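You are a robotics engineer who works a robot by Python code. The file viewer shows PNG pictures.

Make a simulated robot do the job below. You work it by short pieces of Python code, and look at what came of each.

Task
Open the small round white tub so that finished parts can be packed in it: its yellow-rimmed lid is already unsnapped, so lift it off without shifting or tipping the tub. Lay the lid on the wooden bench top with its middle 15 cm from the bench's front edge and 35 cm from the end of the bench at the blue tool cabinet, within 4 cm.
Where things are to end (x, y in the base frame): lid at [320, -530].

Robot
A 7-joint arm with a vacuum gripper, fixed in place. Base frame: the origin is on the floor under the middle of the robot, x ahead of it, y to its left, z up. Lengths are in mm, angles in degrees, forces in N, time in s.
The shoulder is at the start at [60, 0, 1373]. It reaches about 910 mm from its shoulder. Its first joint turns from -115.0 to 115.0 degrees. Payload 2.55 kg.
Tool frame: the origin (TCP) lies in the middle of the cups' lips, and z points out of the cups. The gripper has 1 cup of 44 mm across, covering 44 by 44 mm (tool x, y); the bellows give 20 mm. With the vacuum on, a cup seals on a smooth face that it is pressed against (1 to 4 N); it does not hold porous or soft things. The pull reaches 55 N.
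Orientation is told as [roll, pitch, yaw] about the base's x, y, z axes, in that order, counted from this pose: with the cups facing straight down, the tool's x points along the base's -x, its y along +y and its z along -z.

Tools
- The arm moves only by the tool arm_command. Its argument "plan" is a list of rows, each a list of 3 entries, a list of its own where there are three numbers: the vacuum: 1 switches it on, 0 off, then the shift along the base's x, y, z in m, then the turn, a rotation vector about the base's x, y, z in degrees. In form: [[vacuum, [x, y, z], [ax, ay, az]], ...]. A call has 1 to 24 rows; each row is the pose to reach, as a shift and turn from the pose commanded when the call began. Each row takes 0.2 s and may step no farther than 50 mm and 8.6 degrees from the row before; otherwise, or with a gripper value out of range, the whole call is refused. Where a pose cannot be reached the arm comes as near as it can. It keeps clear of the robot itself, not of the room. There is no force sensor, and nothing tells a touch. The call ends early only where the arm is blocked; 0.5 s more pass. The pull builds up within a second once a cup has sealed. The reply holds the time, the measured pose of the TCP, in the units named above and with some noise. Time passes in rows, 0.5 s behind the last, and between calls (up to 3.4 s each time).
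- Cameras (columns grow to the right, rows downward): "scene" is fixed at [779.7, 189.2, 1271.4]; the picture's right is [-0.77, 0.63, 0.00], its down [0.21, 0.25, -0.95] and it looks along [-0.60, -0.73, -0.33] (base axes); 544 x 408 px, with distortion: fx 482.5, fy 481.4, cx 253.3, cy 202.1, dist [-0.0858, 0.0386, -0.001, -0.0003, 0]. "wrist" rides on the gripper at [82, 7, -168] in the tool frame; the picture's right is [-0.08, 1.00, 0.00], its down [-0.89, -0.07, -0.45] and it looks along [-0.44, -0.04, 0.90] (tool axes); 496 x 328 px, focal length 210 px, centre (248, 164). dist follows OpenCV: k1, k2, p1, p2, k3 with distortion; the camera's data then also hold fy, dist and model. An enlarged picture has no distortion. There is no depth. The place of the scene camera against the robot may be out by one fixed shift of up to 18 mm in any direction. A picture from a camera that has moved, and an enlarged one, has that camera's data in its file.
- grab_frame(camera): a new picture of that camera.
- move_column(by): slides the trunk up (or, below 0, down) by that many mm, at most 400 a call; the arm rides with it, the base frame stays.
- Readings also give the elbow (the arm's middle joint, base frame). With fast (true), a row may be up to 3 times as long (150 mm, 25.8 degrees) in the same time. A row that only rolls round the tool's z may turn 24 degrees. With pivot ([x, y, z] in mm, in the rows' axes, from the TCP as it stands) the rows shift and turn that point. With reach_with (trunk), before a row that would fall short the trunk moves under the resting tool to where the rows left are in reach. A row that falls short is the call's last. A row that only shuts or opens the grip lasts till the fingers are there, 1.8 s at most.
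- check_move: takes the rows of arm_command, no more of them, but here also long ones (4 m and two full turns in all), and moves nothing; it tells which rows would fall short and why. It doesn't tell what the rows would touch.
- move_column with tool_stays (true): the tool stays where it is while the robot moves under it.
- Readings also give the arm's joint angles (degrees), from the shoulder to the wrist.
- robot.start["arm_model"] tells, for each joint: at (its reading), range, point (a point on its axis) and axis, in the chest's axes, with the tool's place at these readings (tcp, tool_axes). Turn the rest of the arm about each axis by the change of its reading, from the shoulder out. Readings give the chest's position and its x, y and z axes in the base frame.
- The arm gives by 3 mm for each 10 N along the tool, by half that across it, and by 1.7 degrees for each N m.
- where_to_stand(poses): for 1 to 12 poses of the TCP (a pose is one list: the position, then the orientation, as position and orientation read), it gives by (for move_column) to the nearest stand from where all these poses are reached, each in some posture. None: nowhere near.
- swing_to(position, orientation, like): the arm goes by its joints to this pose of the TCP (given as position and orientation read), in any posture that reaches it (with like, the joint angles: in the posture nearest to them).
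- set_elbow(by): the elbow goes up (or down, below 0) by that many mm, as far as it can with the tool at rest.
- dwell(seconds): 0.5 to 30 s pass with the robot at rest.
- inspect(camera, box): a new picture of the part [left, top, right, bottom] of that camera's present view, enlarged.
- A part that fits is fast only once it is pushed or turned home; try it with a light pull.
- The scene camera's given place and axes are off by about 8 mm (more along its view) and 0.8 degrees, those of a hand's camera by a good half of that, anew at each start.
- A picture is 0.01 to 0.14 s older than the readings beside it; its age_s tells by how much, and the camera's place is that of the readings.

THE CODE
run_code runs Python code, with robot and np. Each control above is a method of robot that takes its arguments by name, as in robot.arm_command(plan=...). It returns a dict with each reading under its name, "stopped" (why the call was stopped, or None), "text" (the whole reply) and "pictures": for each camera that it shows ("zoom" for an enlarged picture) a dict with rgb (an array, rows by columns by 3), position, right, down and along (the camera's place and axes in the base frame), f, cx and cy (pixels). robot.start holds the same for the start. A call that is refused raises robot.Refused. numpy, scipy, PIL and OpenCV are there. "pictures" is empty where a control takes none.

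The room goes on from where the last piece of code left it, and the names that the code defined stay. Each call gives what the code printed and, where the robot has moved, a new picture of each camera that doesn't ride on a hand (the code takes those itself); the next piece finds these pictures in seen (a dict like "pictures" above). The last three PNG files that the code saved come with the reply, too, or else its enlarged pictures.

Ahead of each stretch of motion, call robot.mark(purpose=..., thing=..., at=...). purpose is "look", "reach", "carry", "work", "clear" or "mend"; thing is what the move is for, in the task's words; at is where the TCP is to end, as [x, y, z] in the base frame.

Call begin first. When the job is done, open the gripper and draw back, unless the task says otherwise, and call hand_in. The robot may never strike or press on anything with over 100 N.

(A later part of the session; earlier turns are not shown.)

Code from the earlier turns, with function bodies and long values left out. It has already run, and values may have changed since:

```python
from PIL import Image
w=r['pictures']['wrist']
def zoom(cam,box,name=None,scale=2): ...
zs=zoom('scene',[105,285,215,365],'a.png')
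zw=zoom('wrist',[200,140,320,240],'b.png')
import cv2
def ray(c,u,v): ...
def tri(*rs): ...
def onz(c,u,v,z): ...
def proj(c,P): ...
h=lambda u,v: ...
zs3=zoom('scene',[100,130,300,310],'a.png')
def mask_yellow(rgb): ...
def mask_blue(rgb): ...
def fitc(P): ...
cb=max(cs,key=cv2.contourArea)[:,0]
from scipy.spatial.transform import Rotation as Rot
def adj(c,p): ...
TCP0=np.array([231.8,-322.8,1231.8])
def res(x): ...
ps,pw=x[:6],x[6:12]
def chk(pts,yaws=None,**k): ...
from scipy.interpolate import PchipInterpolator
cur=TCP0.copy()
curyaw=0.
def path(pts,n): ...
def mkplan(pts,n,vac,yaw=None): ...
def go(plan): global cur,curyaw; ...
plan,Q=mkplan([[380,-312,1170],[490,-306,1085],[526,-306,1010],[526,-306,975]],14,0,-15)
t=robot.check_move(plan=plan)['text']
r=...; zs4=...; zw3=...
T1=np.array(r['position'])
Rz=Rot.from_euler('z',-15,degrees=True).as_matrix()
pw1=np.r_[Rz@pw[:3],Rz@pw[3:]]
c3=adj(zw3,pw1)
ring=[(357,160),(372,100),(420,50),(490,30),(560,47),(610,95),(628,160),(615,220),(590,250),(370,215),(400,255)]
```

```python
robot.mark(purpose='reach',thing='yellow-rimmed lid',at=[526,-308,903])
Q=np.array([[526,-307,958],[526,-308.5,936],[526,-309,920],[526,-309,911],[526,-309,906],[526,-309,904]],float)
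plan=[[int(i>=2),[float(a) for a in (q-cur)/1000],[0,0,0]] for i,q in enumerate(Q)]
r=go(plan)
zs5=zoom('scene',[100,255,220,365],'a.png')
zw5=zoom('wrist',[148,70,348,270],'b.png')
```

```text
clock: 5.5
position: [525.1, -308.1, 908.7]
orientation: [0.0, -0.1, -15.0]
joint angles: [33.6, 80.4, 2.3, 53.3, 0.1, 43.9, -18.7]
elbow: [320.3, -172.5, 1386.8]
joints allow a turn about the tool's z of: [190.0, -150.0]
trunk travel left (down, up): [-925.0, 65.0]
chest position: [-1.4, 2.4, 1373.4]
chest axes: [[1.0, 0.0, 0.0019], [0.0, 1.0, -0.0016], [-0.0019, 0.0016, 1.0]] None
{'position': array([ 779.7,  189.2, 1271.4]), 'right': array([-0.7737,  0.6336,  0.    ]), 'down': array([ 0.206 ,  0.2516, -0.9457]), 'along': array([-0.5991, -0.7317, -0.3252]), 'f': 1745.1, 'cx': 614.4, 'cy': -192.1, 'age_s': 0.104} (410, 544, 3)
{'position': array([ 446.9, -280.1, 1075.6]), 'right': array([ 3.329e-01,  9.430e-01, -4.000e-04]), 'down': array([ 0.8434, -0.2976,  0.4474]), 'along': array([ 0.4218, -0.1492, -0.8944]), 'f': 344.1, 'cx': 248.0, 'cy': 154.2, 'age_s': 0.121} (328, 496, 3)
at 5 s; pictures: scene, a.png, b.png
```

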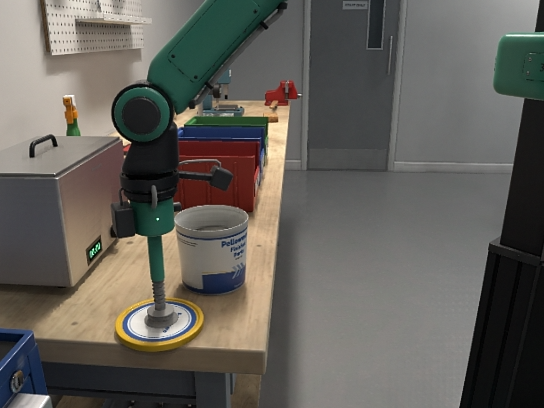

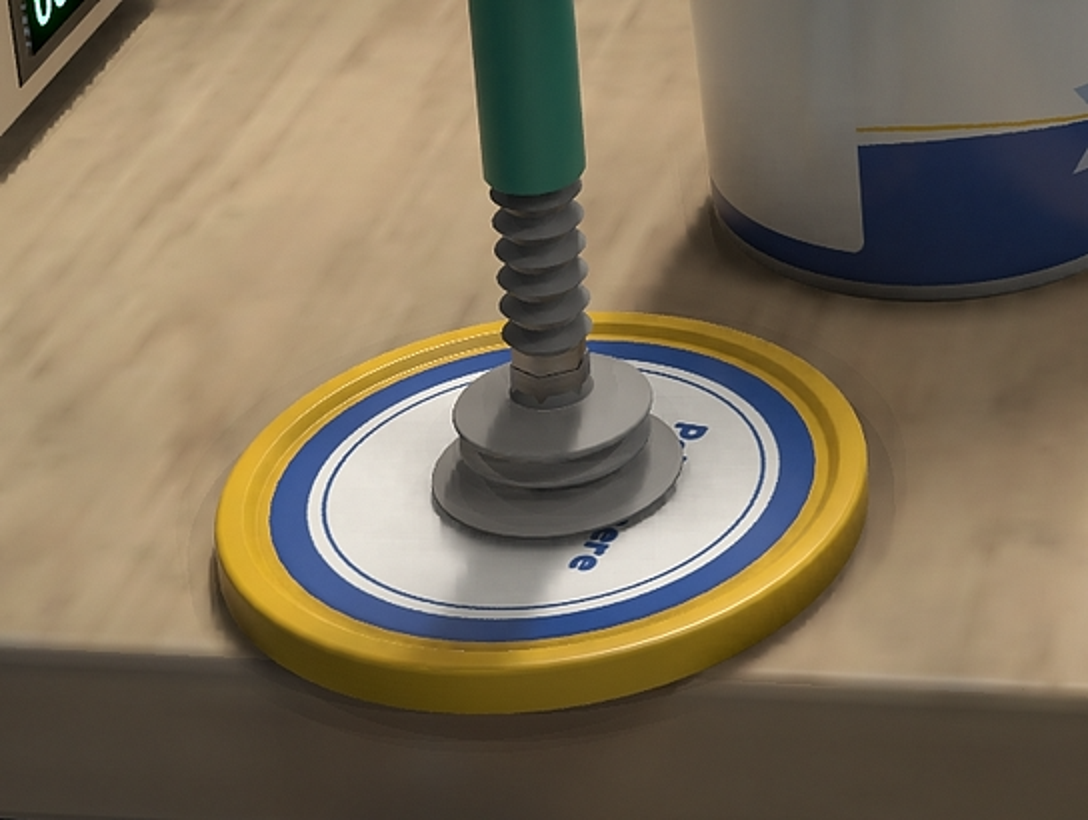

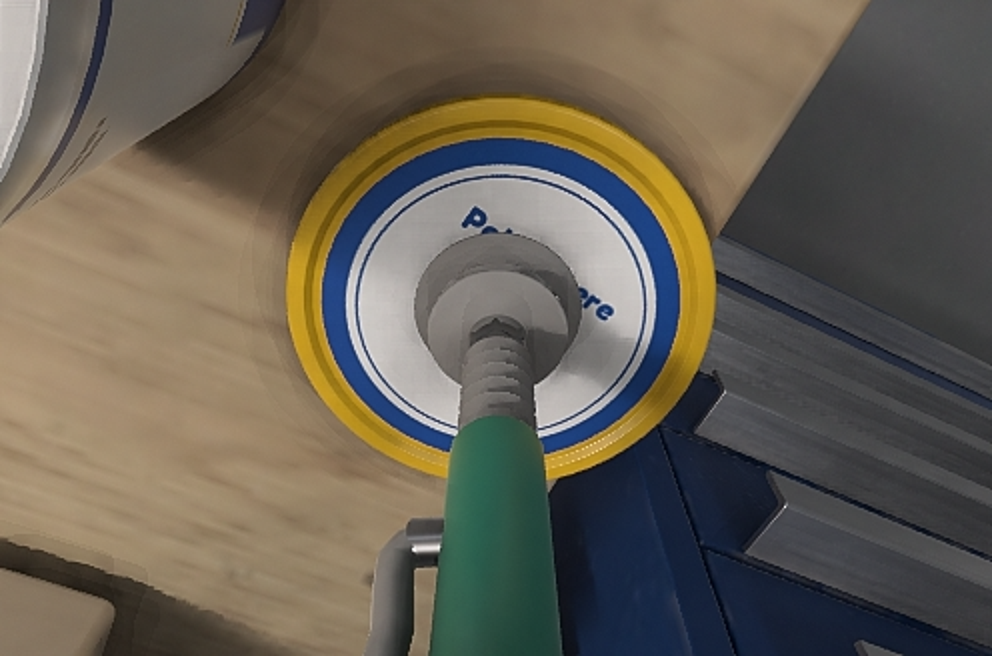

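```python
robot.mark(purpose='carry',thing='yellow-rimmed lid',at=[320,-530,909])
Q=np.array([[526,-309,910],[526,-309,922],[526,-309,945],[526,-309,975],[525,-310,1005],[522,-312,1028],[517,-316,1042]],float)
plan=[[1,[float(a) for a in (q-cur)/1000],[0,0,0]] for q in Q]
r=go(plan)
zs6=zoom('scene',[80,150,280,370],'a.png')
zw6=zoom('wrist',[148,70,348,270],'b.png')
```

```text
clock: 8.1
position: [518.9, -317.4, 1040.8]
orientation: [0.1, 0.0, -15.0]
joint angles: [34.8, 60.6, 2.8, 66.4, 0.2, 50.3, -19.9]
elbow: [300.9, -164.7, 1489.1]
joints allow a turn about the tool's z of: [190.0, -150.0]
trunk travel left (down, up): [-925.0, 65.0]
chest position: [-0.7, 2.0, 1372.6]
chest axes: [[1.0, 0.0, 0.0011], [0.0, 1.0, -0.0011], [-0.0011, 0.0011, 1.0]] None
{'position': array([ 779.7,  189.2, 1271.4]), 'right': array([-0.7737,  0.6336,  0.    ]), 'down': array([ 0.206 ,  0.2516, -0.9457]), 'along': array([-0.5991, -0.7317, -0.3252]), 'f': 879.8, 'cx': 408.5, 'cy': 96.1, 'age_s': 0.103} (410, 544, 3)
{'position': array([ 441. , -289.7, 1209.1]), 'right': array([0.3352, 0.9422, 0.0021]), 'down': array([ 0.8428, -0.3008,  0.4464]), 'along': array([ 0.4212, -0.1479, -0.8949]), 'f': 344.1, 'cx': 248.0, 'cy': 154.2, 'age_s': 0.12} (328, 496, 3)
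at 8 s; pictures: scene, a.png, b.png
```

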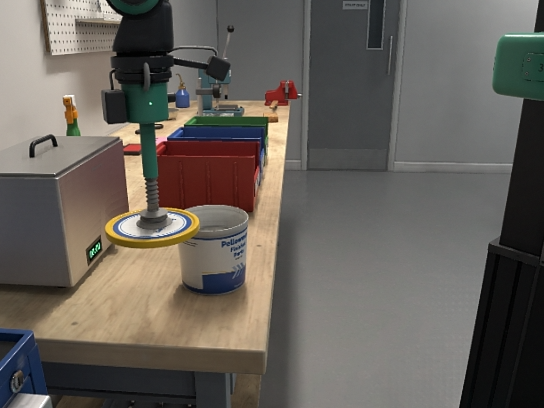

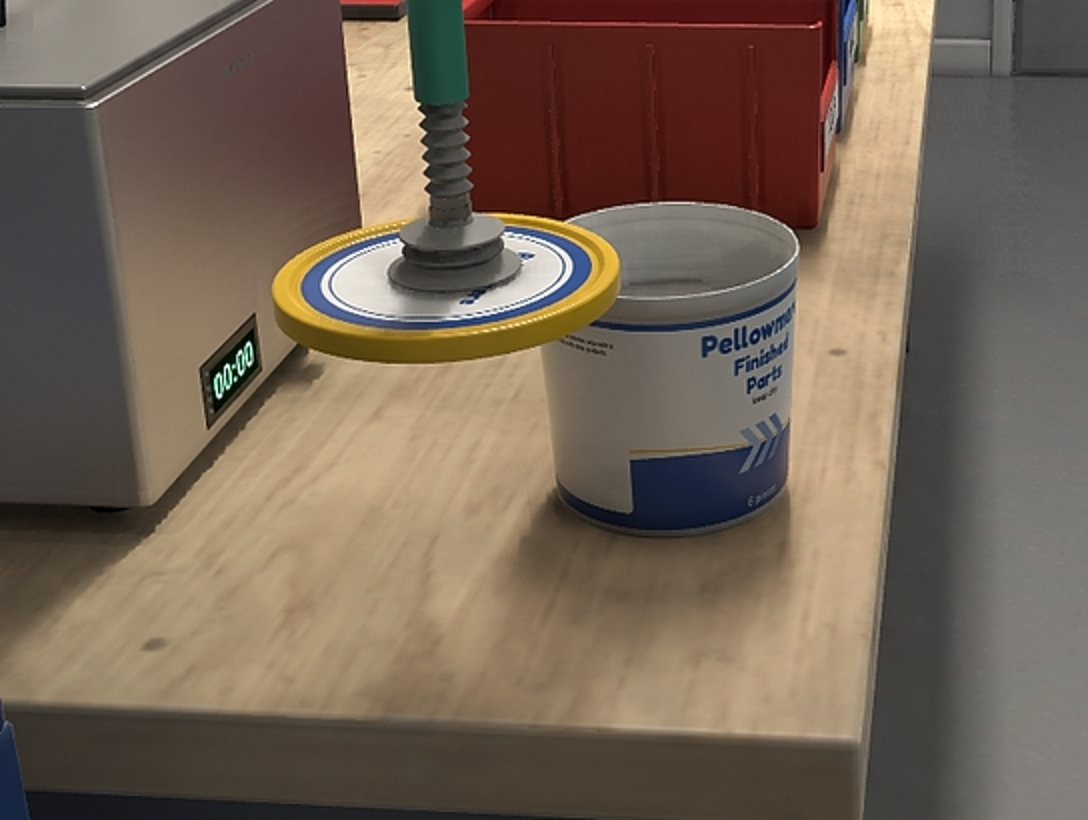

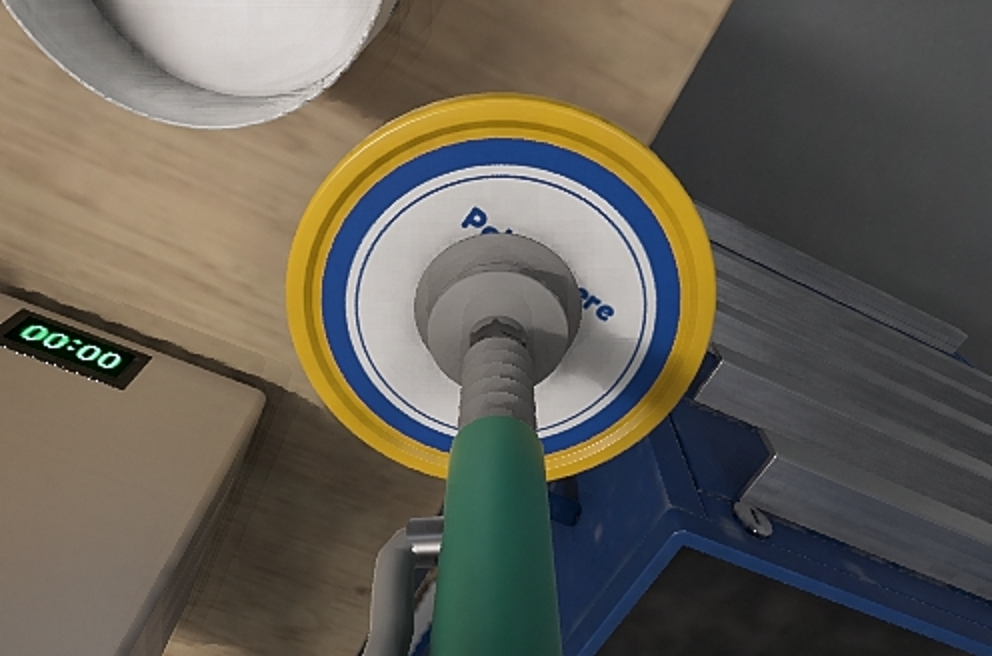

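```python
plan,Q=mkplan([[470,-365,1054],[410,-425,1054],[355,-485,1042],[328,-518,1000],[320,-530,955],[320,-530,922]],15,1)
for z_ in (915,910,907.5): plan.append([1,[float(a) for a in (np.array([320,-530,z_])-cur)/1000],[0,0,0]])
print(Q.round(0), np.linalg.norm(np.diff(Q,axis=0),axis=1).max())
t=robot.check_move(plan=plan)['text']; print(t)
if 'every row' in t:
    robot.mark(purpose='carry',thing='yellow-rimmed lid',at=[320,-530,908])
    r=go(plan)
    zs7=zoom('scene',[130,160,270,300],'a.png')
    w7=robot.grab_frame(camera='wrist')['pictures']['wrist']; Image.fromarray(w7['rgb']).resize((992,656),Image.BICUBIC).save('b.png')
```

```text
[[ 510. -323. 1045.]
 [ 496. -338. 1049.]
 [ 476. -359. 1054.]
 [ 454. -381. 1054.]
 [ 432. -403. 1054.]
 [ 410. -425. 1054.]
 [ 388. -448. 1052.]
 [ 367. -471. 1047.]
 [ 349. -492. 1038.]
 [ 334. -510. 1015.]
 [ 325. -523.  989.]
 [ 320. -530.  962.]
 [ 320. -530.  942.]
 [ 320. -530.  929.]
 [ 320. -530.  922.]] 32.88453416293505
every row is in reach
clock: 12.0
position: [320.0, -529.1, 909.6]
orientation: [-0.1, 0.0, -15.0]
joint angles: [63.7, 91.1, -1.8, 36.5, -0.1, 54.2, -48.7]
elbow: [200.2, -281.3, 1336.2]
joints allow a turn about the tool's z of: [220.0, -120.0]
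trunk travel left (down, up): [-925.0, 65.0]
chest position: [-1.5, 3.0, 1372.4]
chest axes: [[1.0, 0.0, 0.0014], [0.0, 1.0, -0.0016], [-0.0014, 0.0016, 1.0]] None
{'position': array([ 779.7,  189.2, 1271.4]), 'right': array([-0.7737,  0.6336,  0.    ]), 'down': array([ 0.206 ,  0.2516, -0.9457]), 'along': array([-0.5991, -0.7317, -0.3252]), 'f': 1397.7, 'cx': 427.7, 'cy': 122.6, 'age_s': 0.118} (410, 544, 3)
at 12 s; pictures: scene, a.png, b.png
```

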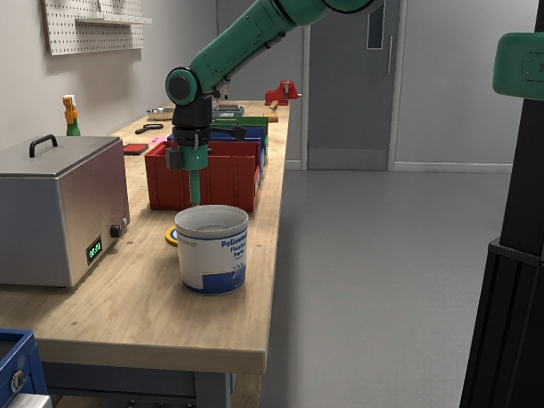

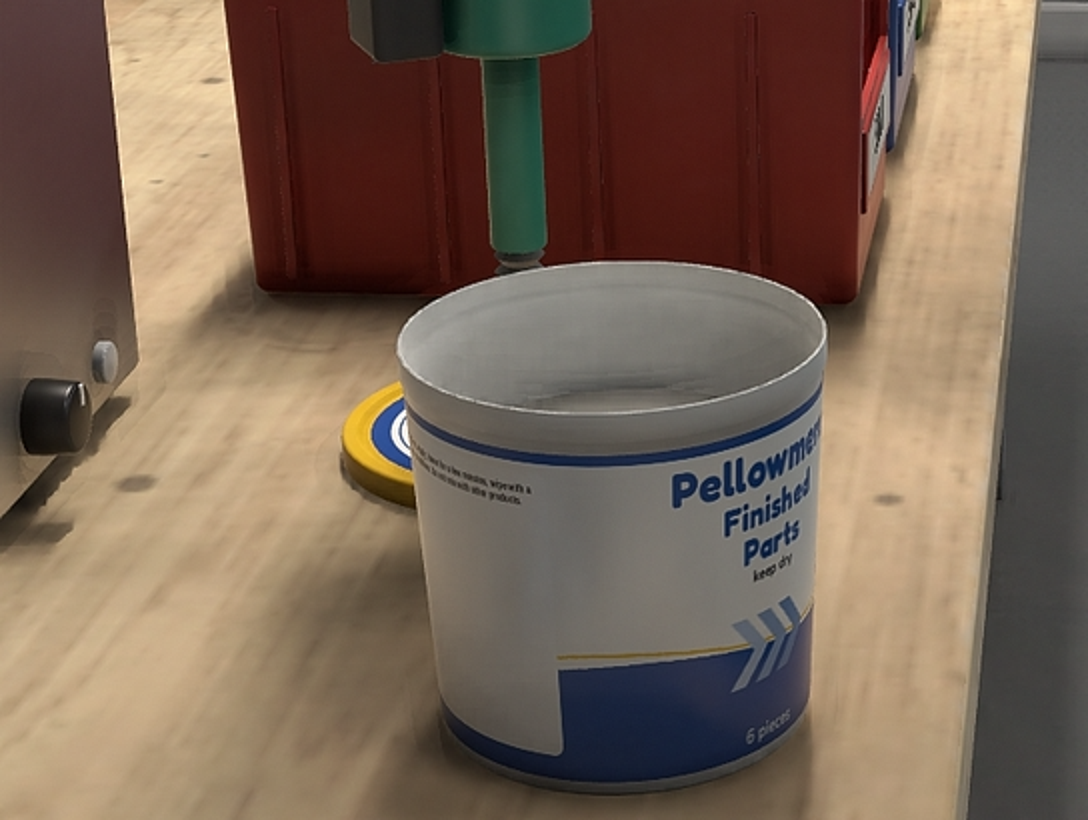

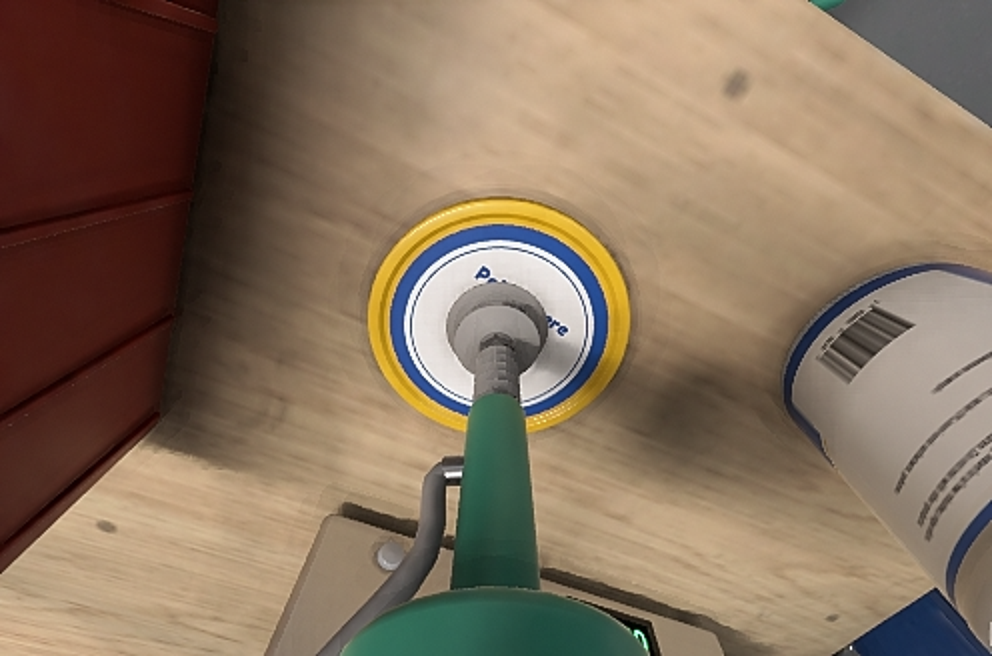

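```python
Q=np.array([[320,-530,908],[320,-530,908.5],[320,-530,909],[320,-530,913],[320,-530,925],[319,-528,948],[315,-521,980],[309,-509,1015],[302,-495,1048],[295,-482,1075],[290,-473,1092],[288,-469,1100]],float)
plan=[[0,[float(a) for a in (q-cur)/1000],[0,0,0]] for q in Q]
t=robot.check_move(plan=plan)['text']; print(t)
if 'every row' in t:
    robot.mark(purpose='clear',thing='yellow-rimmed lid',at=[288,-469,1100])
    r=go(plan)
    zs8=zoom('scene',[100,130,300,310],'a.png')
    w8=robot.grab_frame(camera='wrist')['pictures']['wrist']; Image.fromarray(w8['rgb']).resize((992,656),Image.BICUBIC).save('b.png')
    zw8=zoom('wrist',[150,70,310,200],'c.png')
```

```text
every row is in reach
clock: 15.1
position: [292.4, -471.6, 1097.5]
orientation: [-0.1, 0.0, -15.0]
joint angles: [63.8, 45.4, 7.9, 77.0, 0.0, 49.5, -48.8]
elbow: [175.1, -232.1, 1549.9]
joints allow a turn about the tool's z of: [220.0, -120.0]
trunk travel left (down, up): [-925.0, 65.0]
chest position: [0.1, -1.0, 1372.8]
chest axes: [[1.0, 0.0, -0.0003], [0.0, 1.0, 0.0009], [0.0003, -0.0009, 1.0]] None
{'position': array([ 779.7,  189.2, 1271.4]), 'right': array([-0.7737,  0.6336,  0.    ]), 'down': array([ 0.206 ,  0.2516, -0.9457]), 'along': array([-0.5991, -0.7317, -0.3252]), 'f': 1082.8, 'cx': 393.4, 'cy': 163.6, 'age_s': 0.117} (410, 544, 3)
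{'position': array([ 212.7, -442.5, 1265.4]), 'right': array([ 0.3349,  0.9422, -0.0034]), 'down': array([ 0.8437, -0.2982,  0.4464]), 'along': array([ 0.4196, -0.1523, -0.8948]), 'f': 529.4, 'cx': 293.4, 'cy': 237.2, 'age_s': 0.1} (328, 496, 3)
at 15 s; pictures: scene, a.png, b.png, c.png
```

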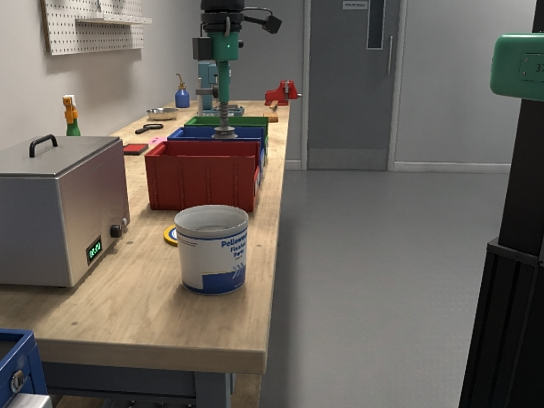

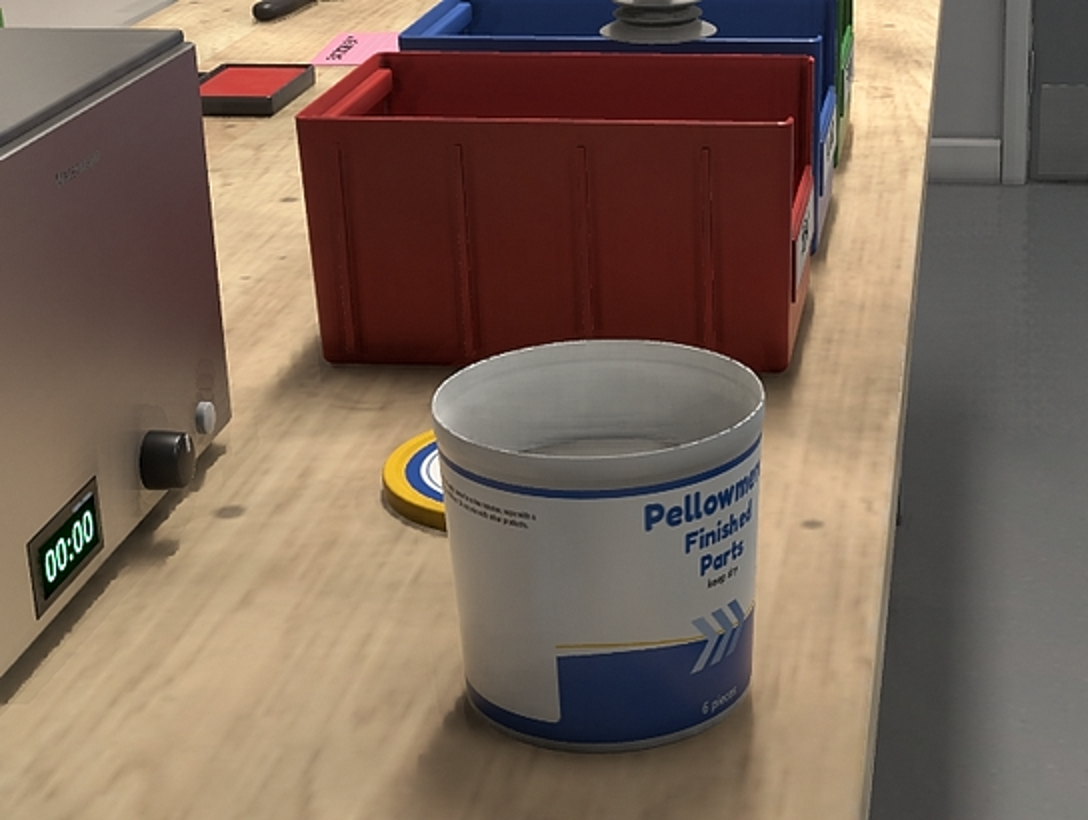

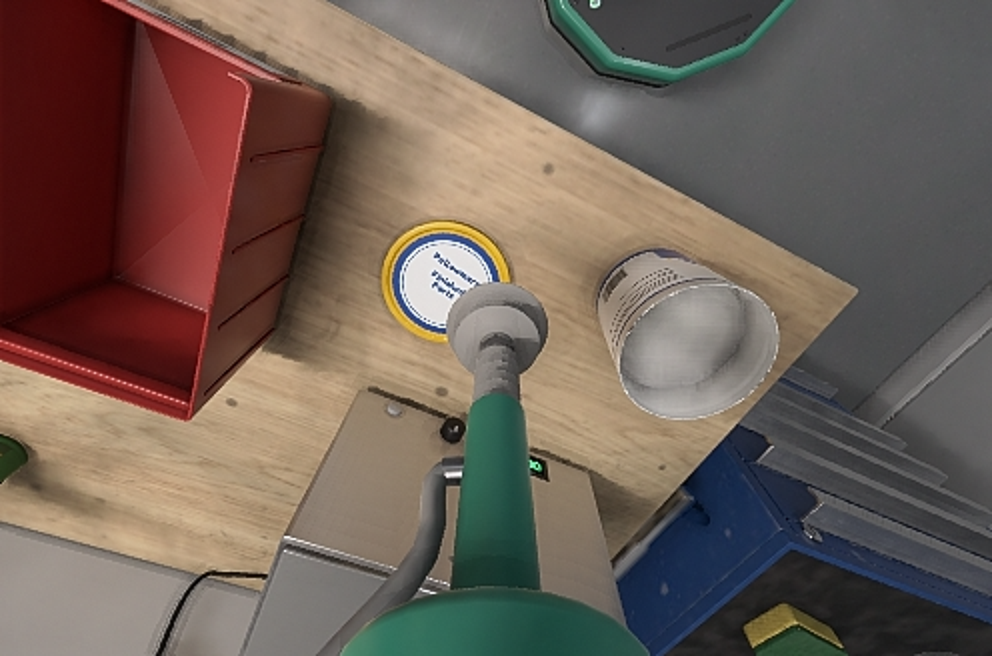

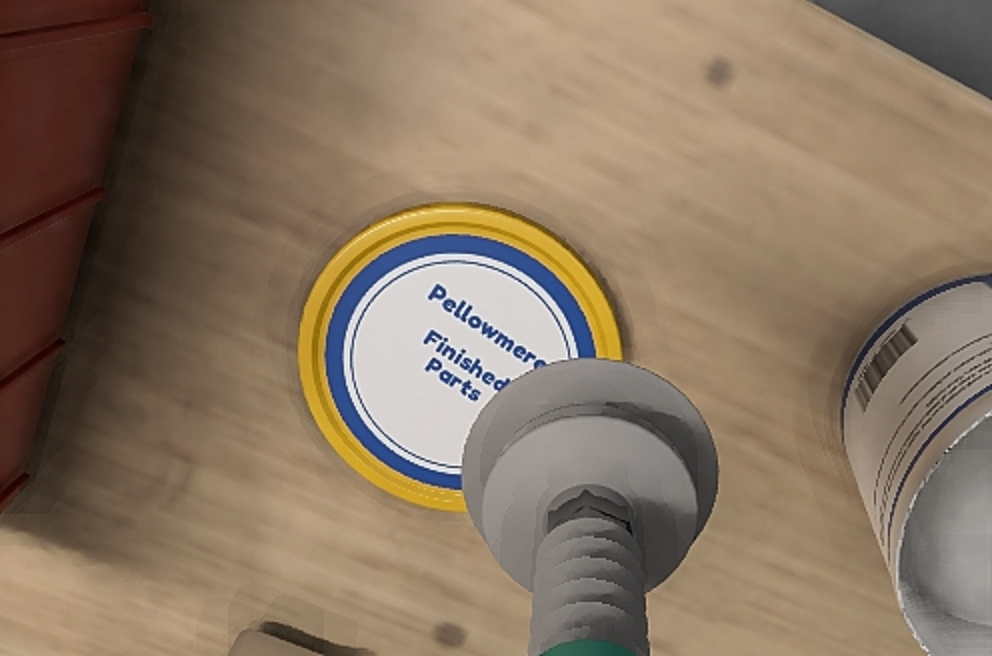

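```python
c8=adj(zw8,pw1); cw8=adj(w8,pw1)
L=fitc([onz(c8,*h(*p),909) for p in [(326,355),(340,300),(390,252),(455,234),(520,250),(570,295),(594,355),(345,425),(400,475),(458,490)]]); print('lid',L)
C=onz(cw8,*h(858,290),902)[:2]; F=onz(cw8,*h(330,2),902)[:2]; E=onz(cw8,*h(612,562),902)[:2]
def dl(P,A,B): d=(B-A)/np.linalg.norm(B-A); v=P-A; return abs(d[0]*v[1]-d[1]*v[0])
print('corner',C,'from front',dl(L[0],C,F),'from end',dl(L[0],C,E))
g=lambda z:cv2.cvtColor(z['rgb'],cv2.COLOR_RGB2GRAY).astype(np.float32)[165:375,225:390]
print('tub shift px',cv2.phaseCorrelate(g(zs3),g(zs8)))
```

```text
lid (array([ 322.7, -532.3]), np.float64(48.2), np.float64(0.37))
corner [ 452.20402641 -179.22455424] from front 157.47765303720132 from end 343.3728172974269
tub shift px ((-0.01774854479721455, 0.059616393149752867), 0.9753094044241886)
at 15 s; pictures: none, as the robot has not moved
```

Request:
hand_in()

```text
Handed in.
```

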